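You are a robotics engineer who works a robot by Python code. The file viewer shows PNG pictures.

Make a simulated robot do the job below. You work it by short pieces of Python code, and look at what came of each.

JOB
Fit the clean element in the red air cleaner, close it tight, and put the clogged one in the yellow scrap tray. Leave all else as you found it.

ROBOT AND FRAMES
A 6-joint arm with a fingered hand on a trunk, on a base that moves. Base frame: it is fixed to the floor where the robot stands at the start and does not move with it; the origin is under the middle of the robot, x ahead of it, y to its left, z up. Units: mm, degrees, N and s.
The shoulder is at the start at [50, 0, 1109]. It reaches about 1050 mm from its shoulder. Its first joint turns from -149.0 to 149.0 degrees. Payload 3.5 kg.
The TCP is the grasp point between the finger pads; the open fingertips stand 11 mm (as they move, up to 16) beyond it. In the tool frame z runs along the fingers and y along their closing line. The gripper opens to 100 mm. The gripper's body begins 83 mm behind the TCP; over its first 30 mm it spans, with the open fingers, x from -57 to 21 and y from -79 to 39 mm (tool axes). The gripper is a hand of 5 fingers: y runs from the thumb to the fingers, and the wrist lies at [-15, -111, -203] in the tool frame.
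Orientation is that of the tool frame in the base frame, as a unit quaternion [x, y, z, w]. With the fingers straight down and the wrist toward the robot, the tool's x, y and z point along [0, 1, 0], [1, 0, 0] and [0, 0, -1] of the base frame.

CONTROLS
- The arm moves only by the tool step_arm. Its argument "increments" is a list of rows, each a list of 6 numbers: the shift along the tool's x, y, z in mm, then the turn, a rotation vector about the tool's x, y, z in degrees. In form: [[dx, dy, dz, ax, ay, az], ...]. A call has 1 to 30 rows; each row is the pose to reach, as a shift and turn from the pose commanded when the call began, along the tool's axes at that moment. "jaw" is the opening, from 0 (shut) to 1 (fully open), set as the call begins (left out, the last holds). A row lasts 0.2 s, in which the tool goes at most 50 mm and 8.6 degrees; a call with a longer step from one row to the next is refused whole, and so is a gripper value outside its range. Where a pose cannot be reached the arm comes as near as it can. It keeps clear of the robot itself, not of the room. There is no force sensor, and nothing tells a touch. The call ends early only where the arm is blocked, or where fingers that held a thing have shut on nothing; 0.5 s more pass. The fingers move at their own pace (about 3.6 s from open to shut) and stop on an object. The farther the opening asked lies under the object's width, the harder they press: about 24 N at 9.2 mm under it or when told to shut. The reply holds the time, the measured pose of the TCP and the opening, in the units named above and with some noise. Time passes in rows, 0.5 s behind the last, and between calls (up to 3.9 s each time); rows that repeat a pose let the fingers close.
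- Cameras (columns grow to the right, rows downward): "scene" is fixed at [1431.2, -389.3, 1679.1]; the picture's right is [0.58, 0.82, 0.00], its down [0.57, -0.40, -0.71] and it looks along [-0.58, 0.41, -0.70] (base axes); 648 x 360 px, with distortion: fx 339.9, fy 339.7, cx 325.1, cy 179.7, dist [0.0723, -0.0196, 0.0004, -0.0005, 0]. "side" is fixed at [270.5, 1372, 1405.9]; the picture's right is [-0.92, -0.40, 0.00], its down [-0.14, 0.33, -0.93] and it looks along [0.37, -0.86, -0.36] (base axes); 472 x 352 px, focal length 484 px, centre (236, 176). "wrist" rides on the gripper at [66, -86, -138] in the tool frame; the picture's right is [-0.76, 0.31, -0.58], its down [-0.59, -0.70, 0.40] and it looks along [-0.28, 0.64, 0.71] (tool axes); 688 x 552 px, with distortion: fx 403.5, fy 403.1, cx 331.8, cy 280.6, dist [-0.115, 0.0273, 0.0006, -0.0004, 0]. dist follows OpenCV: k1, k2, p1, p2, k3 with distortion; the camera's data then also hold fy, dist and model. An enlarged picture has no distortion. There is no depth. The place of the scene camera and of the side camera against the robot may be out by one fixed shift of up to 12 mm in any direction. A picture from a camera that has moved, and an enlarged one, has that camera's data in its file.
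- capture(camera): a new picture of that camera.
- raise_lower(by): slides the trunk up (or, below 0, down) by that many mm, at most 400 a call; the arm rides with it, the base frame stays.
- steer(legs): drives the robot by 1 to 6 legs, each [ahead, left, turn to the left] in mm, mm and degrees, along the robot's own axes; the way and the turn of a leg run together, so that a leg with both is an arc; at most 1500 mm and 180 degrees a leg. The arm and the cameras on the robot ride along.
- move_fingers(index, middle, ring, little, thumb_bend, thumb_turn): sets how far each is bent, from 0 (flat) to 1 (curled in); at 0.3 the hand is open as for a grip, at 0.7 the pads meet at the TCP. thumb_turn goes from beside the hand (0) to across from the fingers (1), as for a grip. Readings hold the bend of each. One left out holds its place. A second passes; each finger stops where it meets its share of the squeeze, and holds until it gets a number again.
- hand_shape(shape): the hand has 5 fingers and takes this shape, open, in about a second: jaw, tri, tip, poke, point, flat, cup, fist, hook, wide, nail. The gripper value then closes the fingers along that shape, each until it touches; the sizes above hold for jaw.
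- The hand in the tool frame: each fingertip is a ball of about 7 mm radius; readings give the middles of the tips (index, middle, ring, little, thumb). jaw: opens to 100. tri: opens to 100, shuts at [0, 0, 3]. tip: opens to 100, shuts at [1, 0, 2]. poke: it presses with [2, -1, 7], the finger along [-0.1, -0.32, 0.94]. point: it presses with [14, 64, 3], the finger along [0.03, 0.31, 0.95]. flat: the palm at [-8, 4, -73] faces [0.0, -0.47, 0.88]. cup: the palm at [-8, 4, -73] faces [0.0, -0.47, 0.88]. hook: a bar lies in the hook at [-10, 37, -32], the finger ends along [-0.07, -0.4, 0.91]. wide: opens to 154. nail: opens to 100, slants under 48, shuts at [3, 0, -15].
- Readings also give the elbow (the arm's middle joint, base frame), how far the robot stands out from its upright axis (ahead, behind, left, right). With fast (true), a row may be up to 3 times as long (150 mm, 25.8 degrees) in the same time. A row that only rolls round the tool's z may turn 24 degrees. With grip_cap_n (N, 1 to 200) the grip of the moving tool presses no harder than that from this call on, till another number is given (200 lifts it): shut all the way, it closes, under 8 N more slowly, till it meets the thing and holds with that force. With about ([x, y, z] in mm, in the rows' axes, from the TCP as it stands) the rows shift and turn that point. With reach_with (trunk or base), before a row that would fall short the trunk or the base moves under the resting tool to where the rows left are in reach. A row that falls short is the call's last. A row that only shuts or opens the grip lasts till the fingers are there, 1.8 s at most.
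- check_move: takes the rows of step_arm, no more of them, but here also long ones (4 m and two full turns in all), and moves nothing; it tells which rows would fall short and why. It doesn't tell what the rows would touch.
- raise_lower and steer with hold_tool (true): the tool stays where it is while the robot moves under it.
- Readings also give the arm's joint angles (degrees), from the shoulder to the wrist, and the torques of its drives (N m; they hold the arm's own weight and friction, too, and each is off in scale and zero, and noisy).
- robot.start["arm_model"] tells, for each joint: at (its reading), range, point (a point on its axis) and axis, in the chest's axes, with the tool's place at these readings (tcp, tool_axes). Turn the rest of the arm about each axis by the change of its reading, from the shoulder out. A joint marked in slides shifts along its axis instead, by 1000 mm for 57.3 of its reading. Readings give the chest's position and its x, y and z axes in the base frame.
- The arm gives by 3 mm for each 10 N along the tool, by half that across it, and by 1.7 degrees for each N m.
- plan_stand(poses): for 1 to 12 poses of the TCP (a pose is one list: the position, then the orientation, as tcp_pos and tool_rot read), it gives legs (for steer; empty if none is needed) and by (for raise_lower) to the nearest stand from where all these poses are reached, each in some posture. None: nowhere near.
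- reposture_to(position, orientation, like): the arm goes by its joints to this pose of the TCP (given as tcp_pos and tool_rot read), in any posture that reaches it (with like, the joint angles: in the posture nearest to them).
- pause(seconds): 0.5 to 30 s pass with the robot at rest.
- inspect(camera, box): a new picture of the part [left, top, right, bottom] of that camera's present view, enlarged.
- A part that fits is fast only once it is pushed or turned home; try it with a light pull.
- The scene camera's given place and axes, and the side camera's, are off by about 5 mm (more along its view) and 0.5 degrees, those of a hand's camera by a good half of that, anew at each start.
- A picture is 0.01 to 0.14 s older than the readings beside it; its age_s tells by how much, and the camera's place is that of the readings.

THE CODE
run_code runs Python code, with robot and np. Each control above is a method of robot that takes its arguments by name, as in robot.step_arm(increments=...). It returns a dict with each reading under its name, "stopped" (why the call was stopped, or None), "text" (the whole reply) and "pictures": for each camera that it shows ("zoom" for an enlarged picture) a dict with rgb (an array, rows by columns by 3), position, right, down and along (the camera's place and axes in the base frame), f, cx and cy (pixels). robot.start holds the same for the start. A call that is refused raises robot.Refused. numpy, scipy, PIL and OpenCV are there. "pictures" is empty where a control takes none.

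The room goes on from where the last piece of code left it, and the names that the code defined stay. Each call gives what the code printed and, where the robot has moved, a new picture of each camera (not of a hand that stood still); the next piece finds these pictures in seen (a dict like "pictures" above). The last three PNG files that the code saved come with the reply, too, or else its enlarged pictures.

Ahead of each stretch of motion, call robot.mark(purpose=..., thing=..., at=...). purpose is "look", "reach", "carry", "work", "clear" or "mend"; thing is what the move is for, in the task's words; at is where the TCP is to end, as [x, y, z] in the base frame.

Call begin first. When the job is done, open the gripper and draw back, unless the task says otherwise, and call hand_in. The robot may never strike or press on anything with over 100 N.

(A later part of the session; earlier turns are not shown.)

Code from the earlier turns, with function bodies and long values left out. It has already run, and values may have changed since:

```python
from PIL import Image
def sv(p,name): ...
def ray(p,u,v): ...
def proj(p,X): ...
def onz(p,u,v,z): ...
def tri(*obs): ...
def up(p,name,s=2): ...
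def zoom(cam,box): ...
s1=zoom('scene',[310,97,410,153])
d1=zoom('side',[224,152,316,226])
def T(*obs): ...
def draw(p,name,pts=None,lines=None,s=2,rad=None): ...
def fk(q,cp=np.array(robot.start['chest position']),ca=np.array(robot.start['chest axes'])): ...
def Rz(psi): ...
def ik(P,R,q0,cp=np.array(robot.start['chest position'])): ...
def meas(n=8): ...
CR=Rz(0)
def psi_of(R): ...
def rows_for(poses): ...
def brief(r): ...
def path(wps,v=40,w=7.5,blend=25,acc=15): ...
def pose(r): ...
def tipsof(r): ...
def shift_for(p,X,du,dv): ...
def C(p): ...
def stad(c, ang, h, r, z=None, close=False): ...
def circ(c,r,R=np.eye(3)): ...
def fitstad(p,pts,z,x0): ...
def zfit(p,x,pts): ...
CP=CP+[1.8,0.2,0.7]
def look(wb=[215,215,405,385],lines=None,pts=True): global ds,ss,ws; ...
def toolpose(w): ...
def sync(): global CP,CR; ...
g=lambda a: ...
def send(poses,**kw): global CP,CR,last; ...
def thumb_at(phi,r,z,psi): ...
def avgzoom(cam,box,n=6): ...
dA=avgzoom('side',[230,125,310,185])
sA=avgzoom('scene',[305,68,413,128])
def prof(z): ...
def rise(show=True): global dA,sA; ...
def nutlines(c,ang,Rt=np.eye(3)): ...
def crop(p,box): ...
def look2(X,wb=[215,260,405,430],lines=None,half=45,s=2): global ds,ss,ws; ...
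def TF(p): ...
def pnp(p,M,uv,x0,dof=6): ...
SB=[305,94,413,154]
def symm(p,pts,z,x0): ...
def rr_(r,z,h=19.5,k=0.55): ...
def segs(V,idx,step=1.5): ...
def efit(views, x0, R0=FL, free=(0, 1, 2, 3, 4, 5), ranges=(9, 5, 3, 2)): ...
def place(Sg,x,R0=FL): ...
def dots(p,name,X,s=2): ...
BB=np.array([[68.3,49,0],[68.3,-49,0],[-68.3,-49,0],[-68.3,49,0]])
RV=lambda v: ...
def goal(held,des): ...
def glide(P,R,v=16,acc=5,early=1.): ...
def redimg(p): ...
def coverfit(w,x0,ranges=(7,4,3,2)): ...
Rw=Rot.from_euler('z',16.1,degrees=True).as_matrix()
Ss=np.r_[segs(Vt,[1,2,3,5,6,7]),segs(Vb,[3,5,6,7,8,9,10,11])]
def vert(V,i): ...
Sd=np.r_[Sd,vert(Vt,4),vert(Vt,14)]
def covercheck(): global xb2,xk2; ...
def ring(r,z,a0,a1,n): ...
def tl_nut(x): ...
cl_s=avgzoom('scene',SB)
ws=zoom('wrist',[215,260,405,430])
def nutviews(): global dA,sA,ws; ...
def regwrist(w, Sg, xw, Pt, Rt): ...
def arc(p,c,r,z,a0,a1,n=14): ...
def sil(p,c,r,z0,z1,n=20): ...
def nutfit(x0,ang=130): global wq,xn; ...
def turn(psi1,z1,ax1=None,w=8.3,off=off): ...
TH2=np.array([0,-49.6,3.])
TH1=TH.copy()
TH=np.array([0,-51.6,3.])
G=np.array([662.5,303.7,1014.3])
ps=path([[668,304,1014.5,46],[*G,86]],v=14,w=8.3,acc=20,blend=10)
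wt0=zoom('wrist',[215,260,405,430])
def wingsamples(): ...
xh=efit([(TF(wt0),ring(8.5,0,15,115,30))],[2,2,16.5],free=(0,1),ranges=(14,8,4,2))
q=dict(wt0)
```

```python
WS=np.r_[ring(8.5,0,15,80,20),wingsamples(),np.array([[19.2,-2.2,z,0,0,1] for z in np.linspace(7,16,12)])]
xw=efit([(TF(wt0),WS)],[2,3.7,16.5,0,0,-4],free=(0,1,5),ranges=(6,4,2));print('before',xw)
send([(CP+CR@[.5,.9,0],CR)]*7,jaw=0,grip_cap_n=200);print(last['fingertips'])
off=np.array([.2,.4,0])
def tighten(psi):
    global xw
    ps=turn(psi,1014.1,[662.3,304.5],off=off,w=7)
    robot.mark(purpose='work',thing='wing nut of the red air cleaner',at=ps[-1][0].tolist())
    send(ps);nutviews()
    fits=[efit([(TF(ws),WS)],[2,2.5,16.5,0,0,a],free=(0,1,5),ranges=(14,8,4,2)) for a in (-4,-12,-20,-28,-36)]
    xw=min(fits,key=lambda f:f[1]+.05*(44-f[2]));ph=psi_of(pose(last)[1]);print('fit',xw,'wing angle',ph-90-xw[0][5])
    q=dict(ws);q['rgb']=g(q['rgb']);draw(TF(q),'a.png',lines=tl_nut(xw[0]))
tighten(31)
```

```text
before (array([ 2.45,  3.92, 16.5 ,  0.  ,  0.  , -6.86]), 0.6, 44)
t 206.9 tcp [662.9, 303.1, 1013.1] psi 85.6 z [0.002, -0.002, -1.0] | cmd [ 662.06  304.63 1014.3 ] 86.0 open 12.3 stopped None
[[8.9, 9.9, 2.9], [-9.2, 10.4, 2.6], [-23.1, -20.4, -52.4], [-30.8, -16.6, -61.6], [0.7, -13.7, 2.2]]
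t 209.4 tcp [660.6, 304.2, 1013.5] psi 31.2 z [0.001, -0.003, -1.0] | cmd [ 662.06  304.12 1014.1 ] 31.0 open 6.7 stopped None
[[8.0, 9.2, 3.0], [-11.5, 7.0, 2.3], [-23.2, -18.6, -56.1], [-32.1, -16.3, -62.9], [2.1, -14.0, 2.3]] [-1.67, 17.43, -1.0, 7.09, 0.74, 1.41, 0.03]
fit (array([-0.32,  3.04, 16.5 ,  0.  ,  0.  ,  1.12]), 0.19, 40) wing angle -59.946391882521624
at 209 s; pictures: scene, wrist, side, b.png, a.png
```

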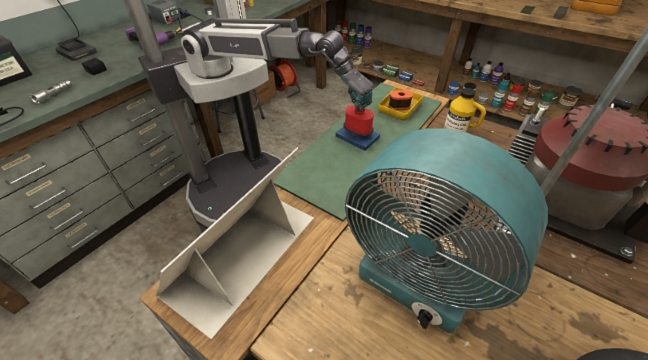

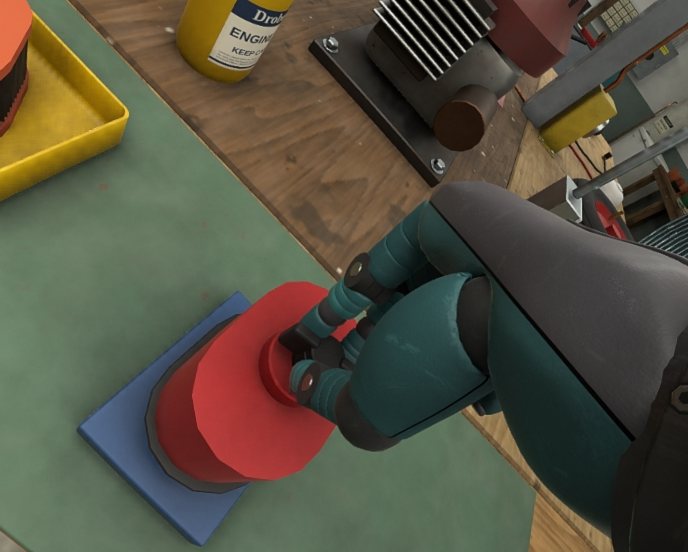

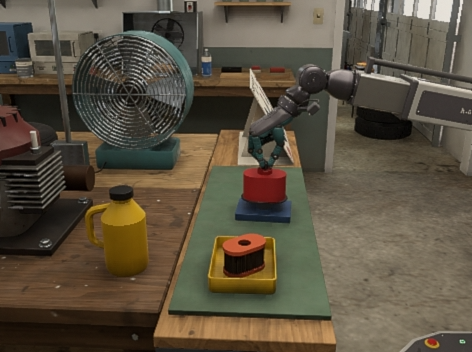

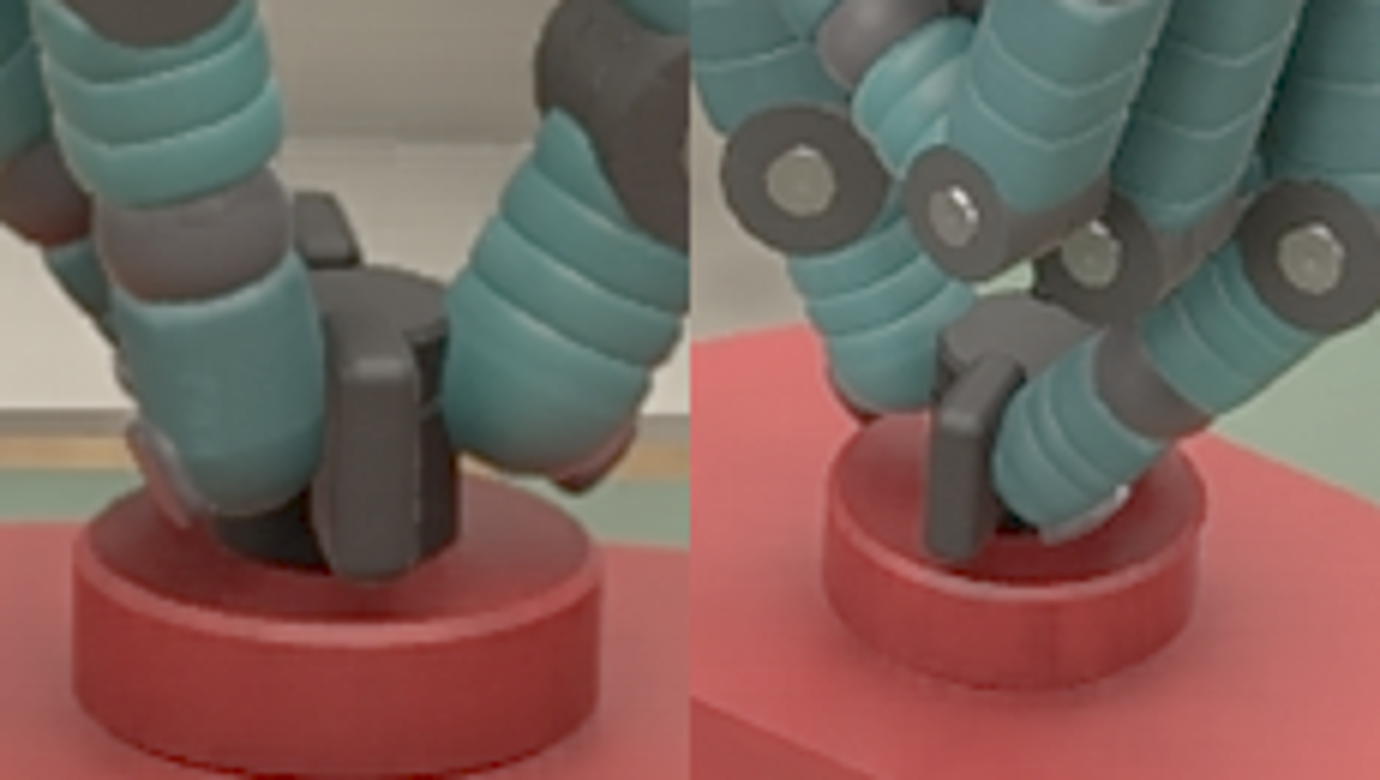

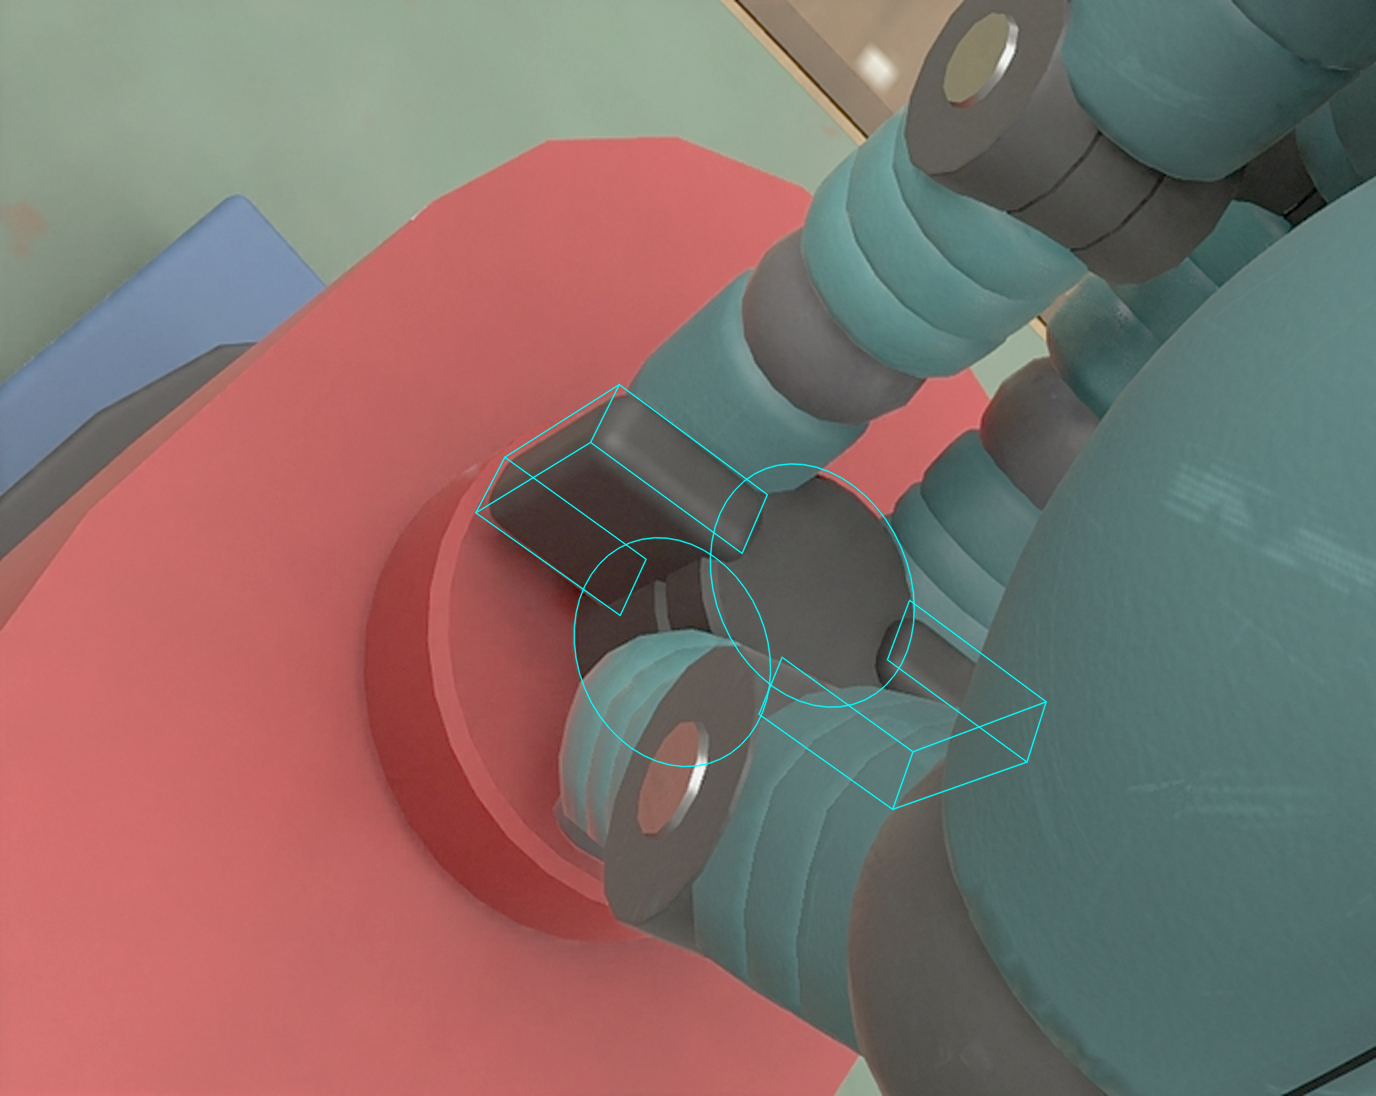

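```python
def tighten(psi):
    global xw
    ps=turn(psi,1014.1,[662.6,304.3],off=off,w=6)
    robot.mark(purpose='work',thing='wing nut of the red air cleaner',at=ps[-1][0].tolist())
    send(ps);nutviews()
    fits=[efit([(TF(ws),WS)],[1,2.5,16.5,0,0,a],free=(0,1,5),ranges=(14,8,4,2)) for a in (10,2,-6,-14,-22,-30)]
    xw=min(fits,key=lambda f:f[1]+.05*(44-f[2]));ph=psi_of(pose(last)[1]);print('fit',xw,'wing angle',ph-90-xw[0][5])
    q=dict(ws);q['rgb']=g(q['rgb']);draw(TF(q),'a.png',lines=tl_nut(xw[0]))
tighten(3)
```

```text
t 211.3 tcp [660.5, 304.3, 1013.6] psi 3.1 z [0.0, 0.0, -1.0] | cmd [ 662.21  304.08 1014.1 ] 3.0 open 6.2 stopped None
[[8.8, 9.2, 3.5], [-11.7, 9.0, 3.3], [-23.2, -18.6, -56.1], [-32.1, -16.3, -62.9], [-1.1, -12.9, 2.1]] [1.0, 16.02, -1.0, 3.13, -0.58, 0.5, -0.03]
fit (array([-0.38,  3.48, 16.5 ,  0.  ,  0.  , -7.96]), 0.31, 41) wing angle -78.9609764935651
at 211 s; pictures: scene, wrist, side, b.png, a.png
```

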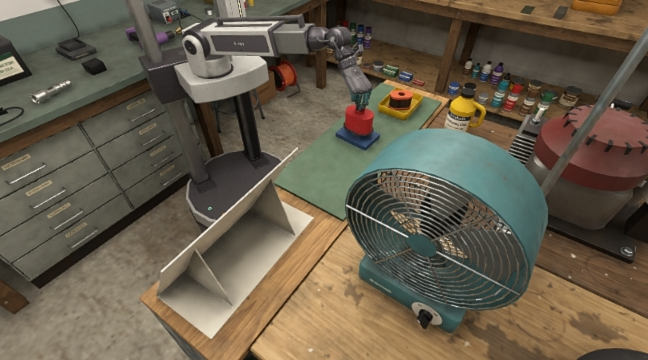

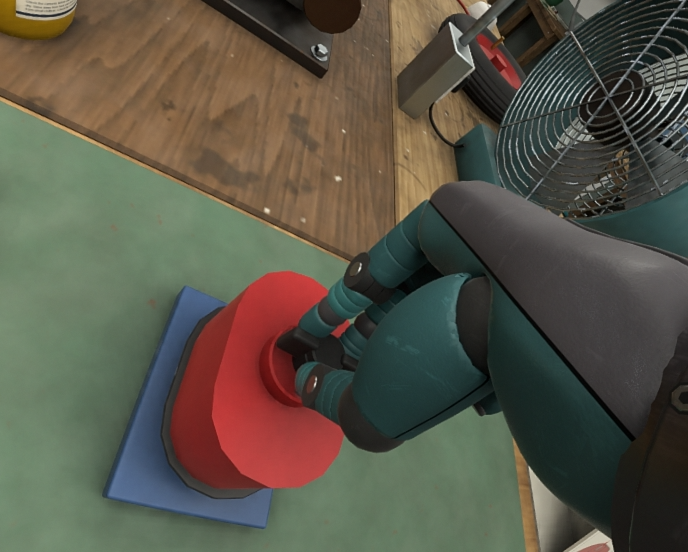

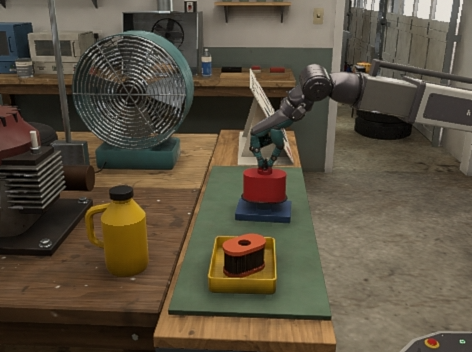

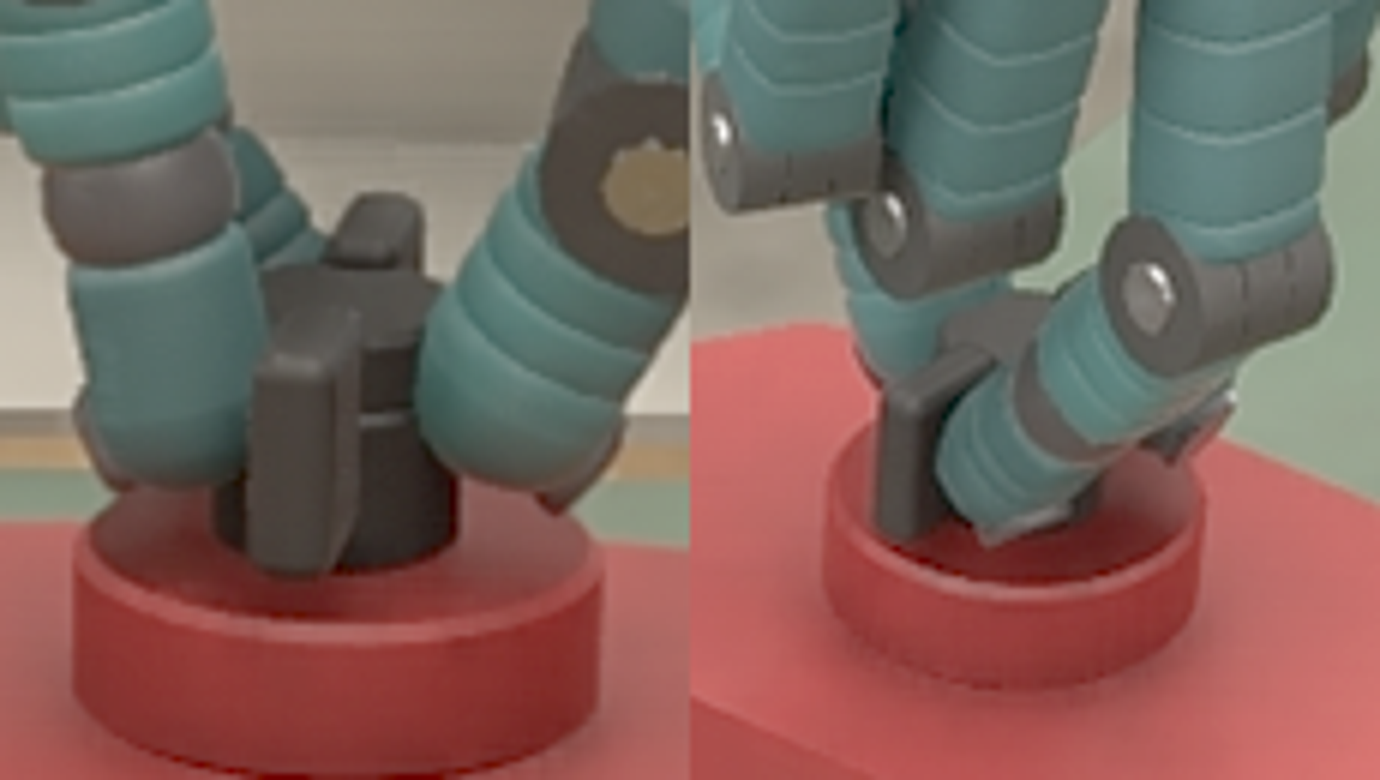

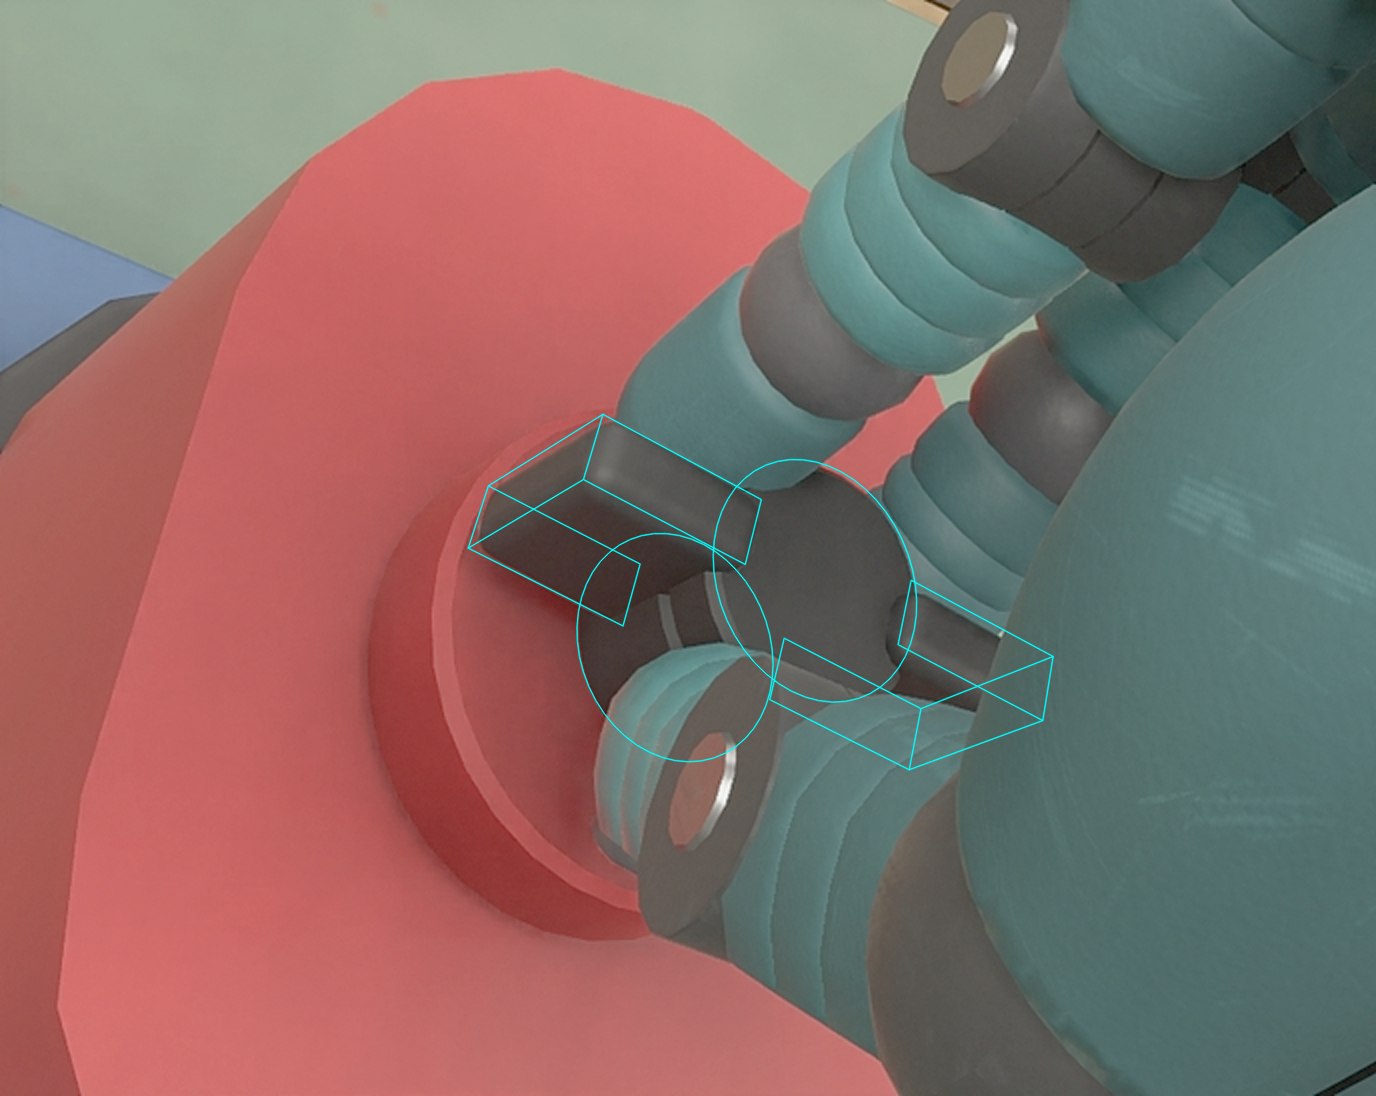

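```python
tighten(-17)
```

```text
t 212.8 tcp [662.6, 304.5, 1014.2] psi -17.0 z [0.006, 0.002, -1.0] | cmd [ 662.16  304.23 1014.1 ] -17.0 open 4.3 stopped None
[[8.7, 7.3, 1.6], [-5.0, 11.3, 4.4], [-23.2, -18.6, -56.1], [-32.1, -16.3, -62.9], [-2.6, -14.5, 1.2]] [0.5, 16.19, -0.78, 3.12, -0.59, 0.41, -0.15]
fit (array([  0.72,   2.04,  16.5 ,   0.  ,   0.  , -19.99]), 0.41, 40) wing angle -87.00264243675649
at 213 s; pictures: scene, wrist, side, b.png, a.png
```

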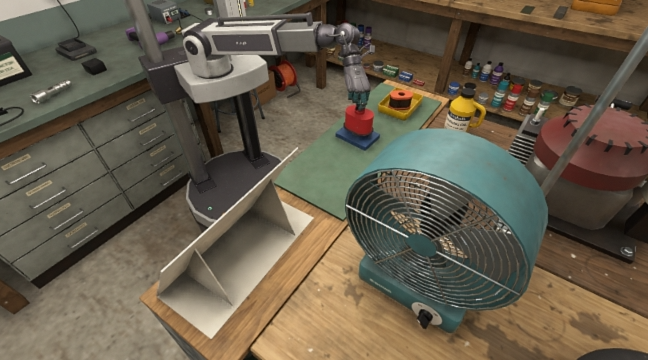

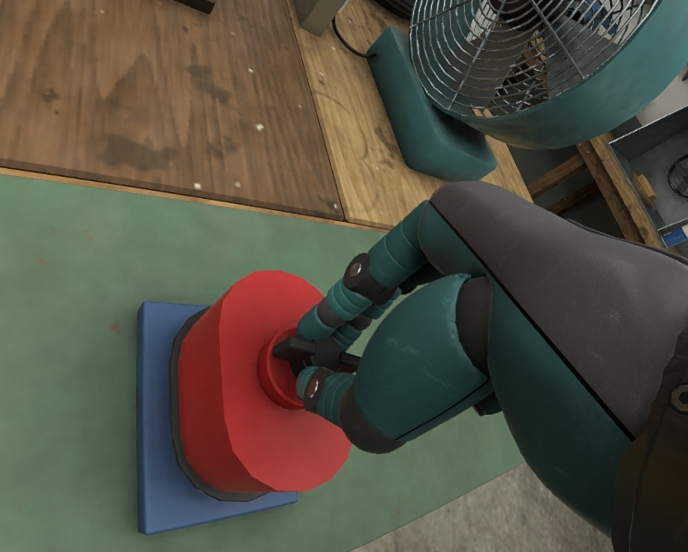

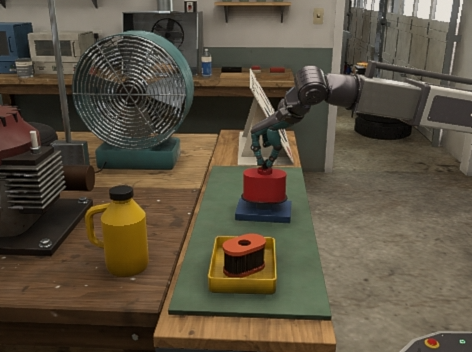

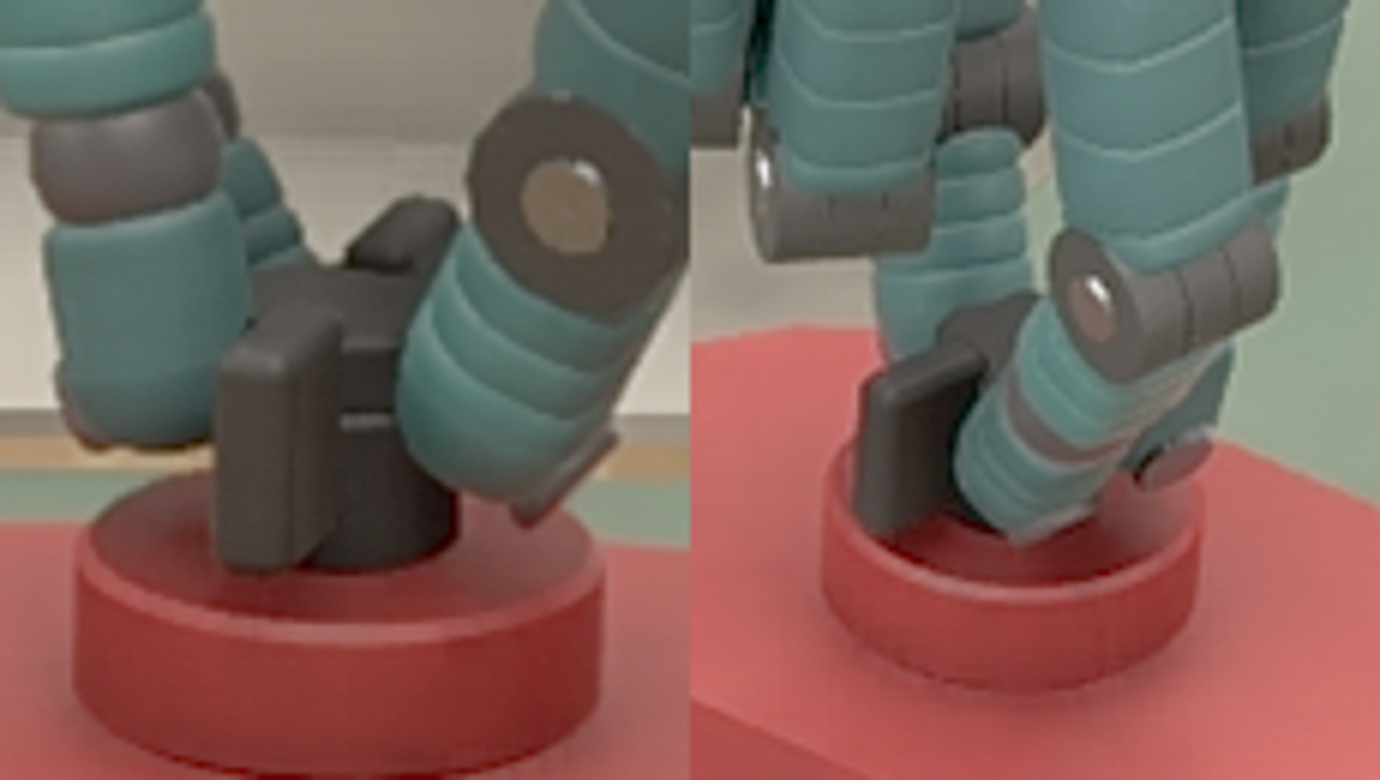

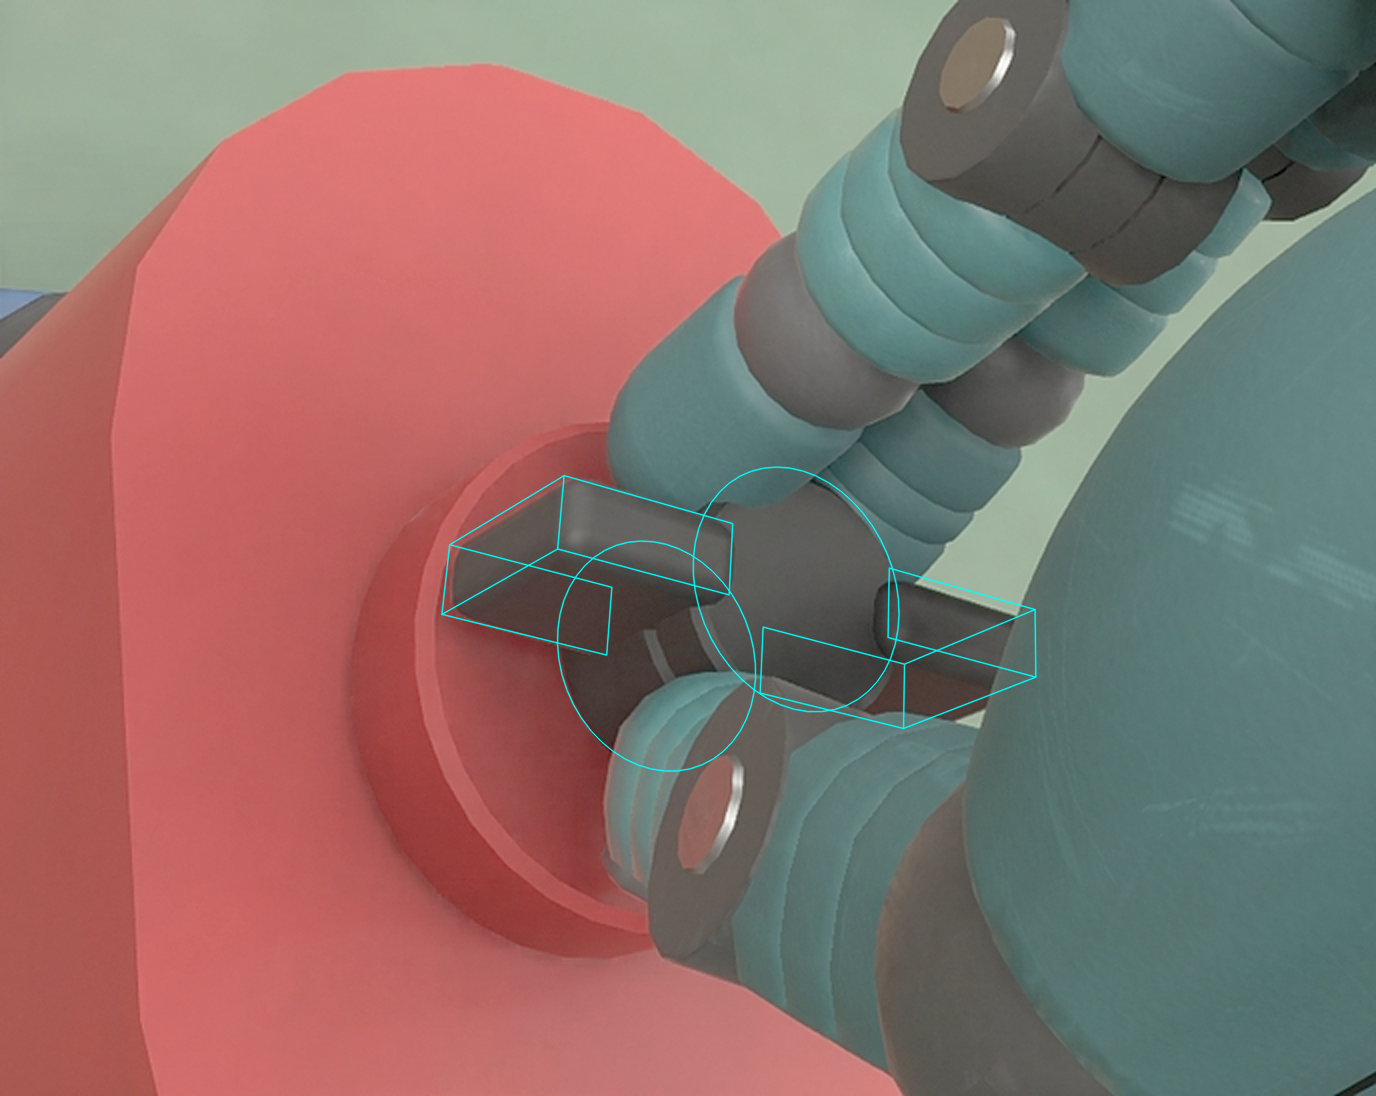

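```python
dT1=dA;tighten(-32)
```

```text
t 214.1 tcp [662.7, 304.9, 1013.7] psi -31.6 z [0.005, -0.004, -1.0] | cmd [ 662.15  304.34 1014.1 ] -32.0 open 6.2 stopped None
[[9.4, 6.2, 1.3], [-12.1, 9.5, 4.6], [-23.2, -18.6, -56.1], [-32.1, -16.3, -62.9], [-3.3, -12.6, 2.6]] [1.42, 16.21, -0.44, -0.66, -1.11, -0.58, -0.05]
fit (array([ -1.72,   3.4 ,  16.5 ,   0.  ,   0.  , -16.37]), 0.39, 37) wing angle -105.21745912959423
at 214 s; pictures: scene, wrist, side, b.png, a.png
```

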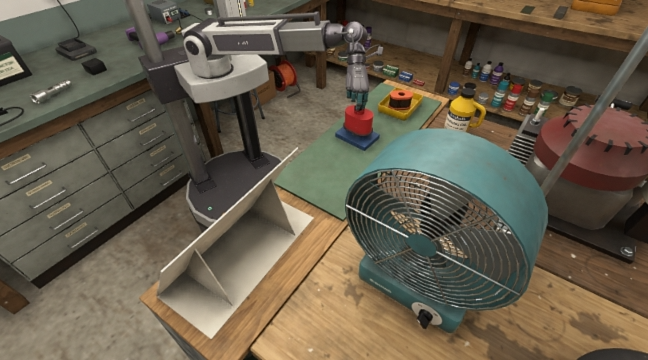

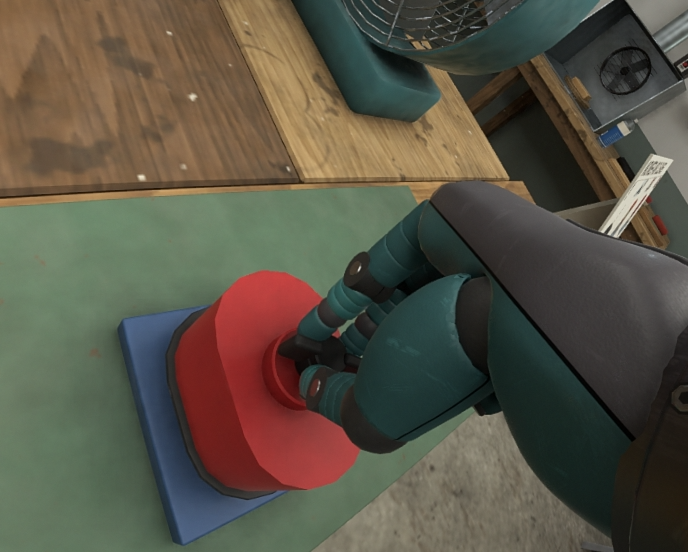

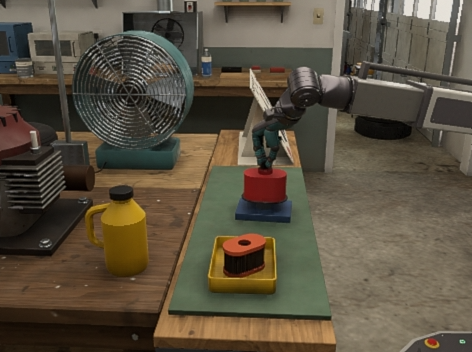

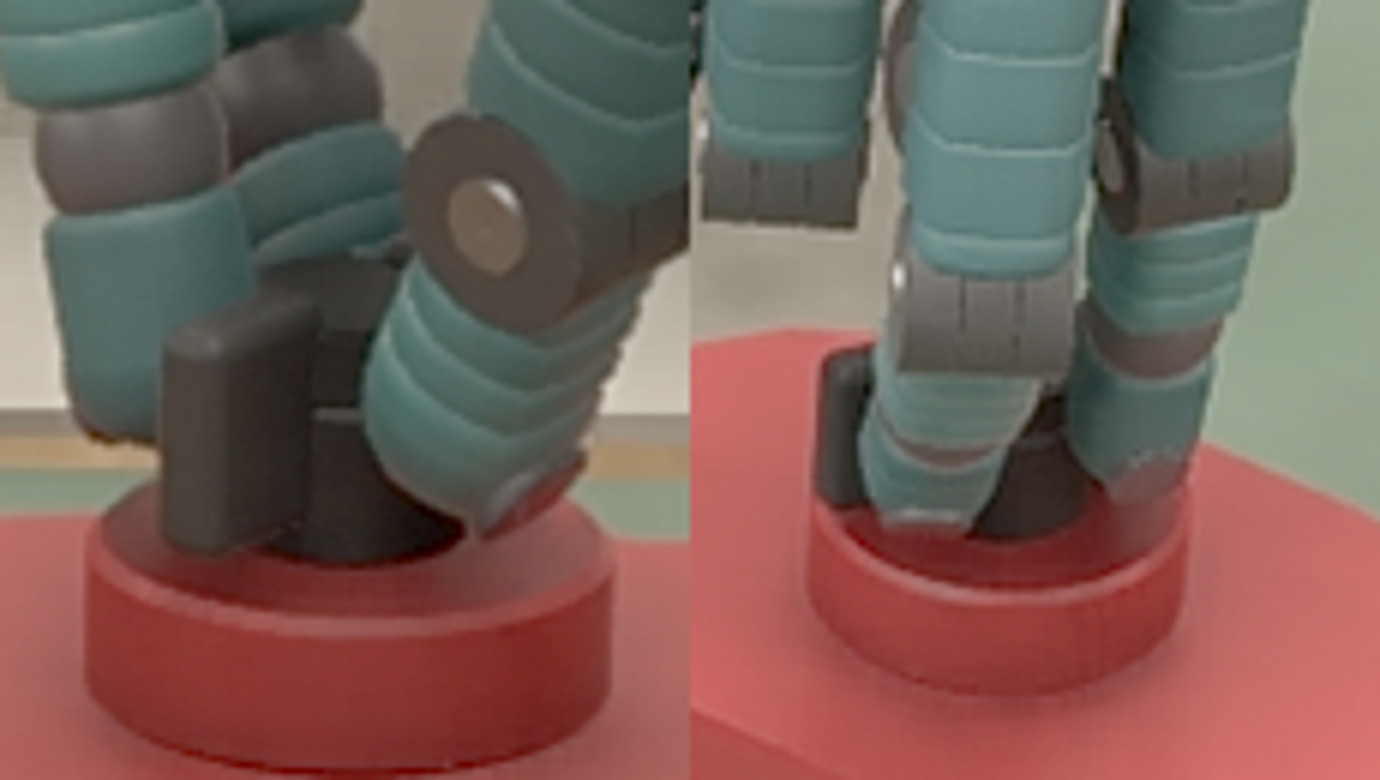

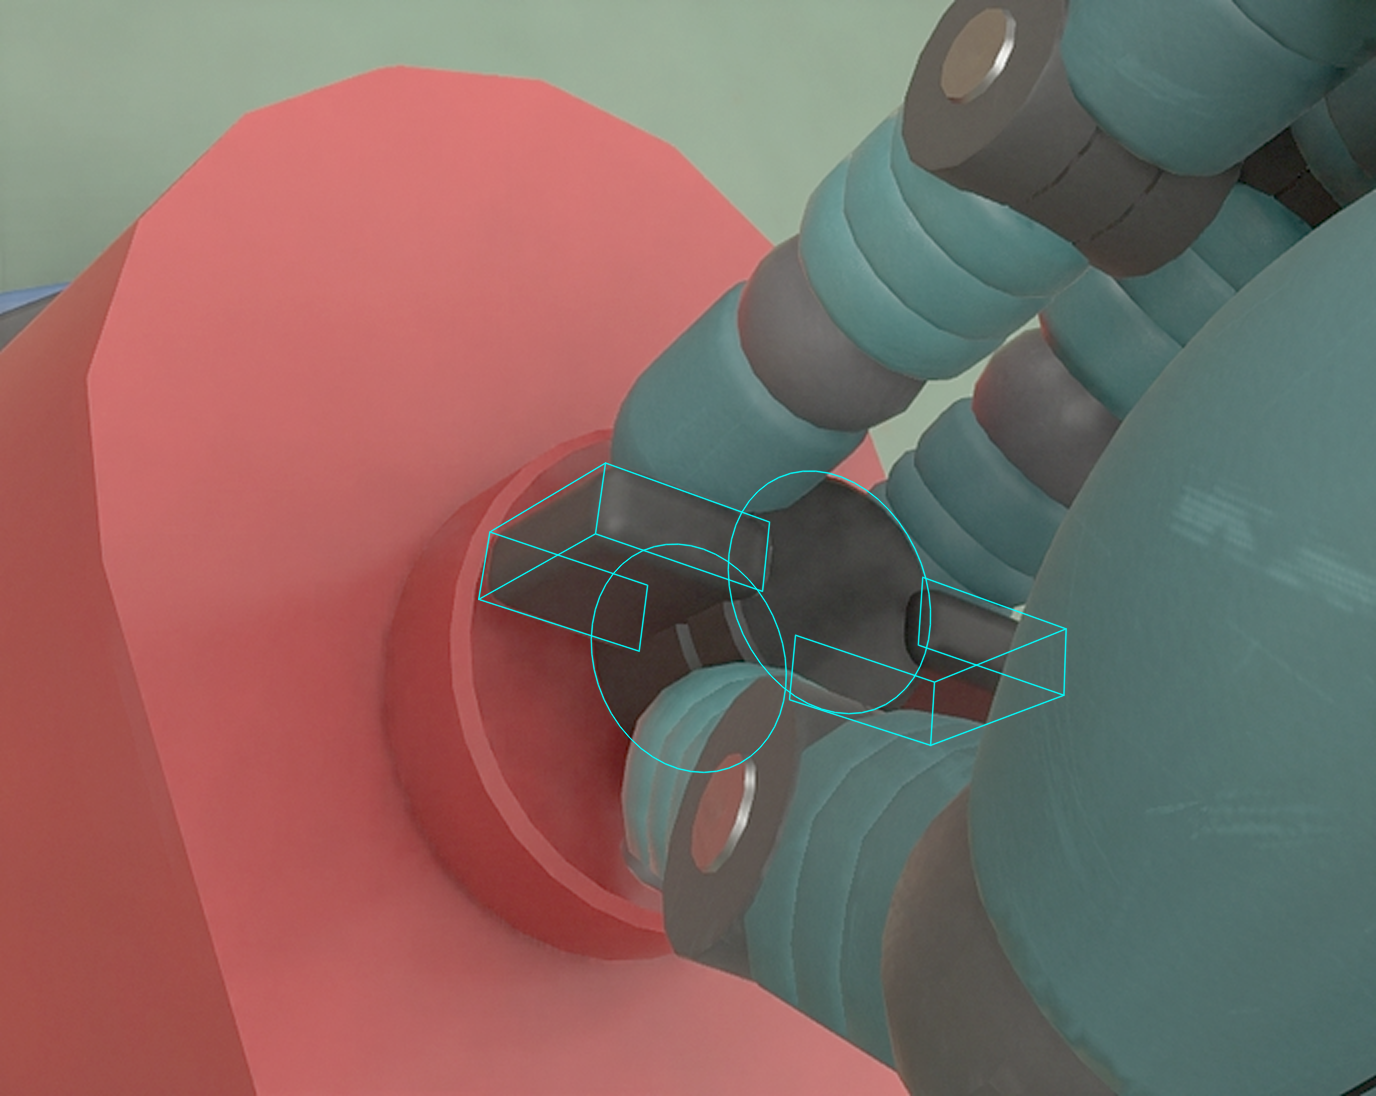

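```python
BT=BB+[0,0,0];BF=BB+[0,0,-17.7]
Bs=np.r_[segs(BT,[(0,.05,.95),(1,.05,.95),(2,.05,.45),(3,.8,.95)],2),segs(BF,[(0,.05,.95),(1,.05,.95)],2)]
Bd=np.r_[segs(BT,[(0,.05,.9),(2,.05,.95),(3,.05,.95)],2),segs(BF,[(3,.05,.95)],2)]
def basefit(a,b): return efit([(a,Bs),(b,Bd)],[662,304,894.5],R0=Rw,ranges=(6,3,2))
bs=avgzoom('scene',SB);bd=avgzoom('side',[224,152,316,226])
print('start',basefit(C(s1),C(d1)));print('now  ',basefit(bs,bd))
print('cover now',efit([(bs,Ss),(bd,Sd)],[662.2,304.5,988.8],R0=Rw,ranges=(5,3,2)))
Image.fromarray(g(np.concatenate([d1['rgb'],bd['rgb']],1))).resize((1416,528),Image.BICUBIC).save('a.png')
Image.fromarray(g(np.concatenate([cl_s['rgb'][:,150:480],bs['rgb'][:,150:480]],1))).resize((1320,718),Image.BICUBIC).save('b.png')
```

```text
start (array([660.72, 306.36, 894.08,   0.74,   0.25,  -0.33]), 0.2, 401)
now   (array([660.81, 304.9 , 893.93,   0.77,   0.25,  -1.08]), 0.2, 403)
cover now (array([661.32, 304.96, 988.46,  -0.26,  -0.11,  -1.17]), 0.38, 266)
at 214 s; pictures: a.png, b.png
```

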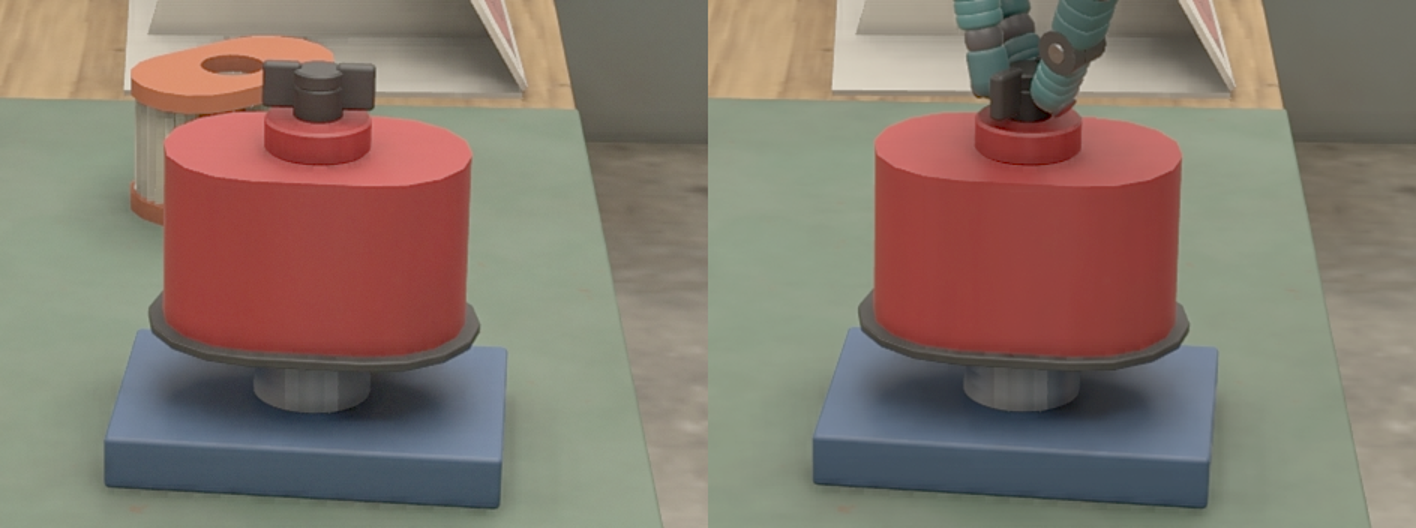

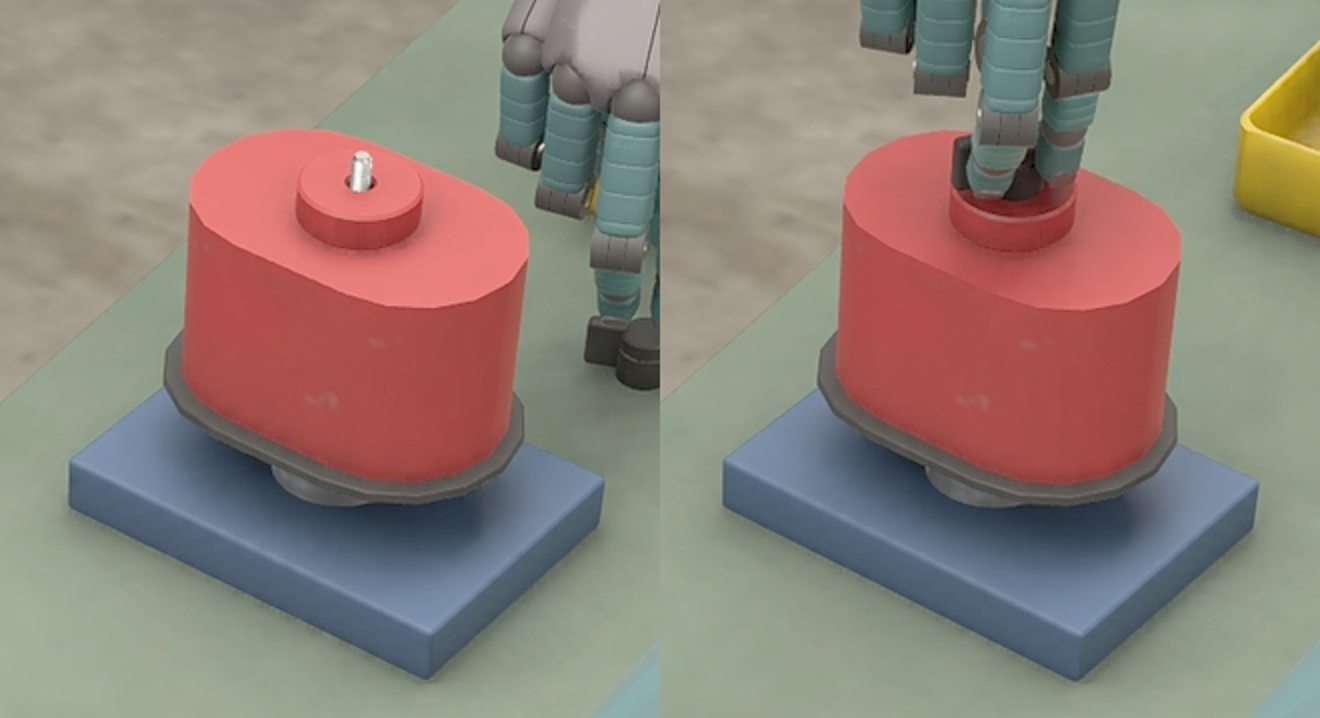

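```python
def tighten(psi,ax,off):
    global xw
    ps=turn(psi,1013.6,ax,off=np.array(off),w=6)
    robot.mark(purpose='work',thing='wing nut of the red air cleaner',at=ps[-1][0].tolist())
    send(ps);nutviews()
    fits=[efit([(TF(ws),WS)],[0,2.5,16.5,0,0,a],free=(0,1,5),ranges=(14,8,4,2)) for a in (2,-6,-14,-22,-30,-38)]
    xw=min(fits,key=lambda f:f[1]+.05*(44-f[2]));ph=psi_of(pose(last)[1]);print('fit',xw,'wing angle',ph-90-xw[0][5])
    q=dict(ws);q['rgb']=g(q['rgb']);draw(TF(q),'a.png',lines=tl_nut(xw[0]))
    print('base',basefit(avgzoom('scene',SB,3),avgzoom('side',[224,152,316,226],3)))
tighten(-54,[662.3,302.8],[-1,.8,0])
```

```text
t 215.7 tcp [662.9, 306.1, 1013.9] psi -54.0 z [-0.002, -0.001, -1.0] | cmd [ 662.64  304.03 1013.6 ] -54.0 open 4.6 stopped None
[[7.8, 2.7, 1.0], [-8.9, 13.5, 4.1], [-23.2, -18.6, -56.1], [-32.1, -16.3, -62.9], [1.0, -11.2, 0.5]] [0.42, 17.69, -0.82, -3.41, -0.52, -1.33, -0.22]
fit (array([-0.82,  0.85, 16.5 ,  0.  ,  0.  , -2.4 ]), 0.48, 26) wing angle -141.60299587524995
base (array([659.53, 304.35, 893.88,   0.82,   0.32,  -1.29]), 0.13, 388)
at 216 s; pictures: scene, wrist, side, b.png, a.png
```

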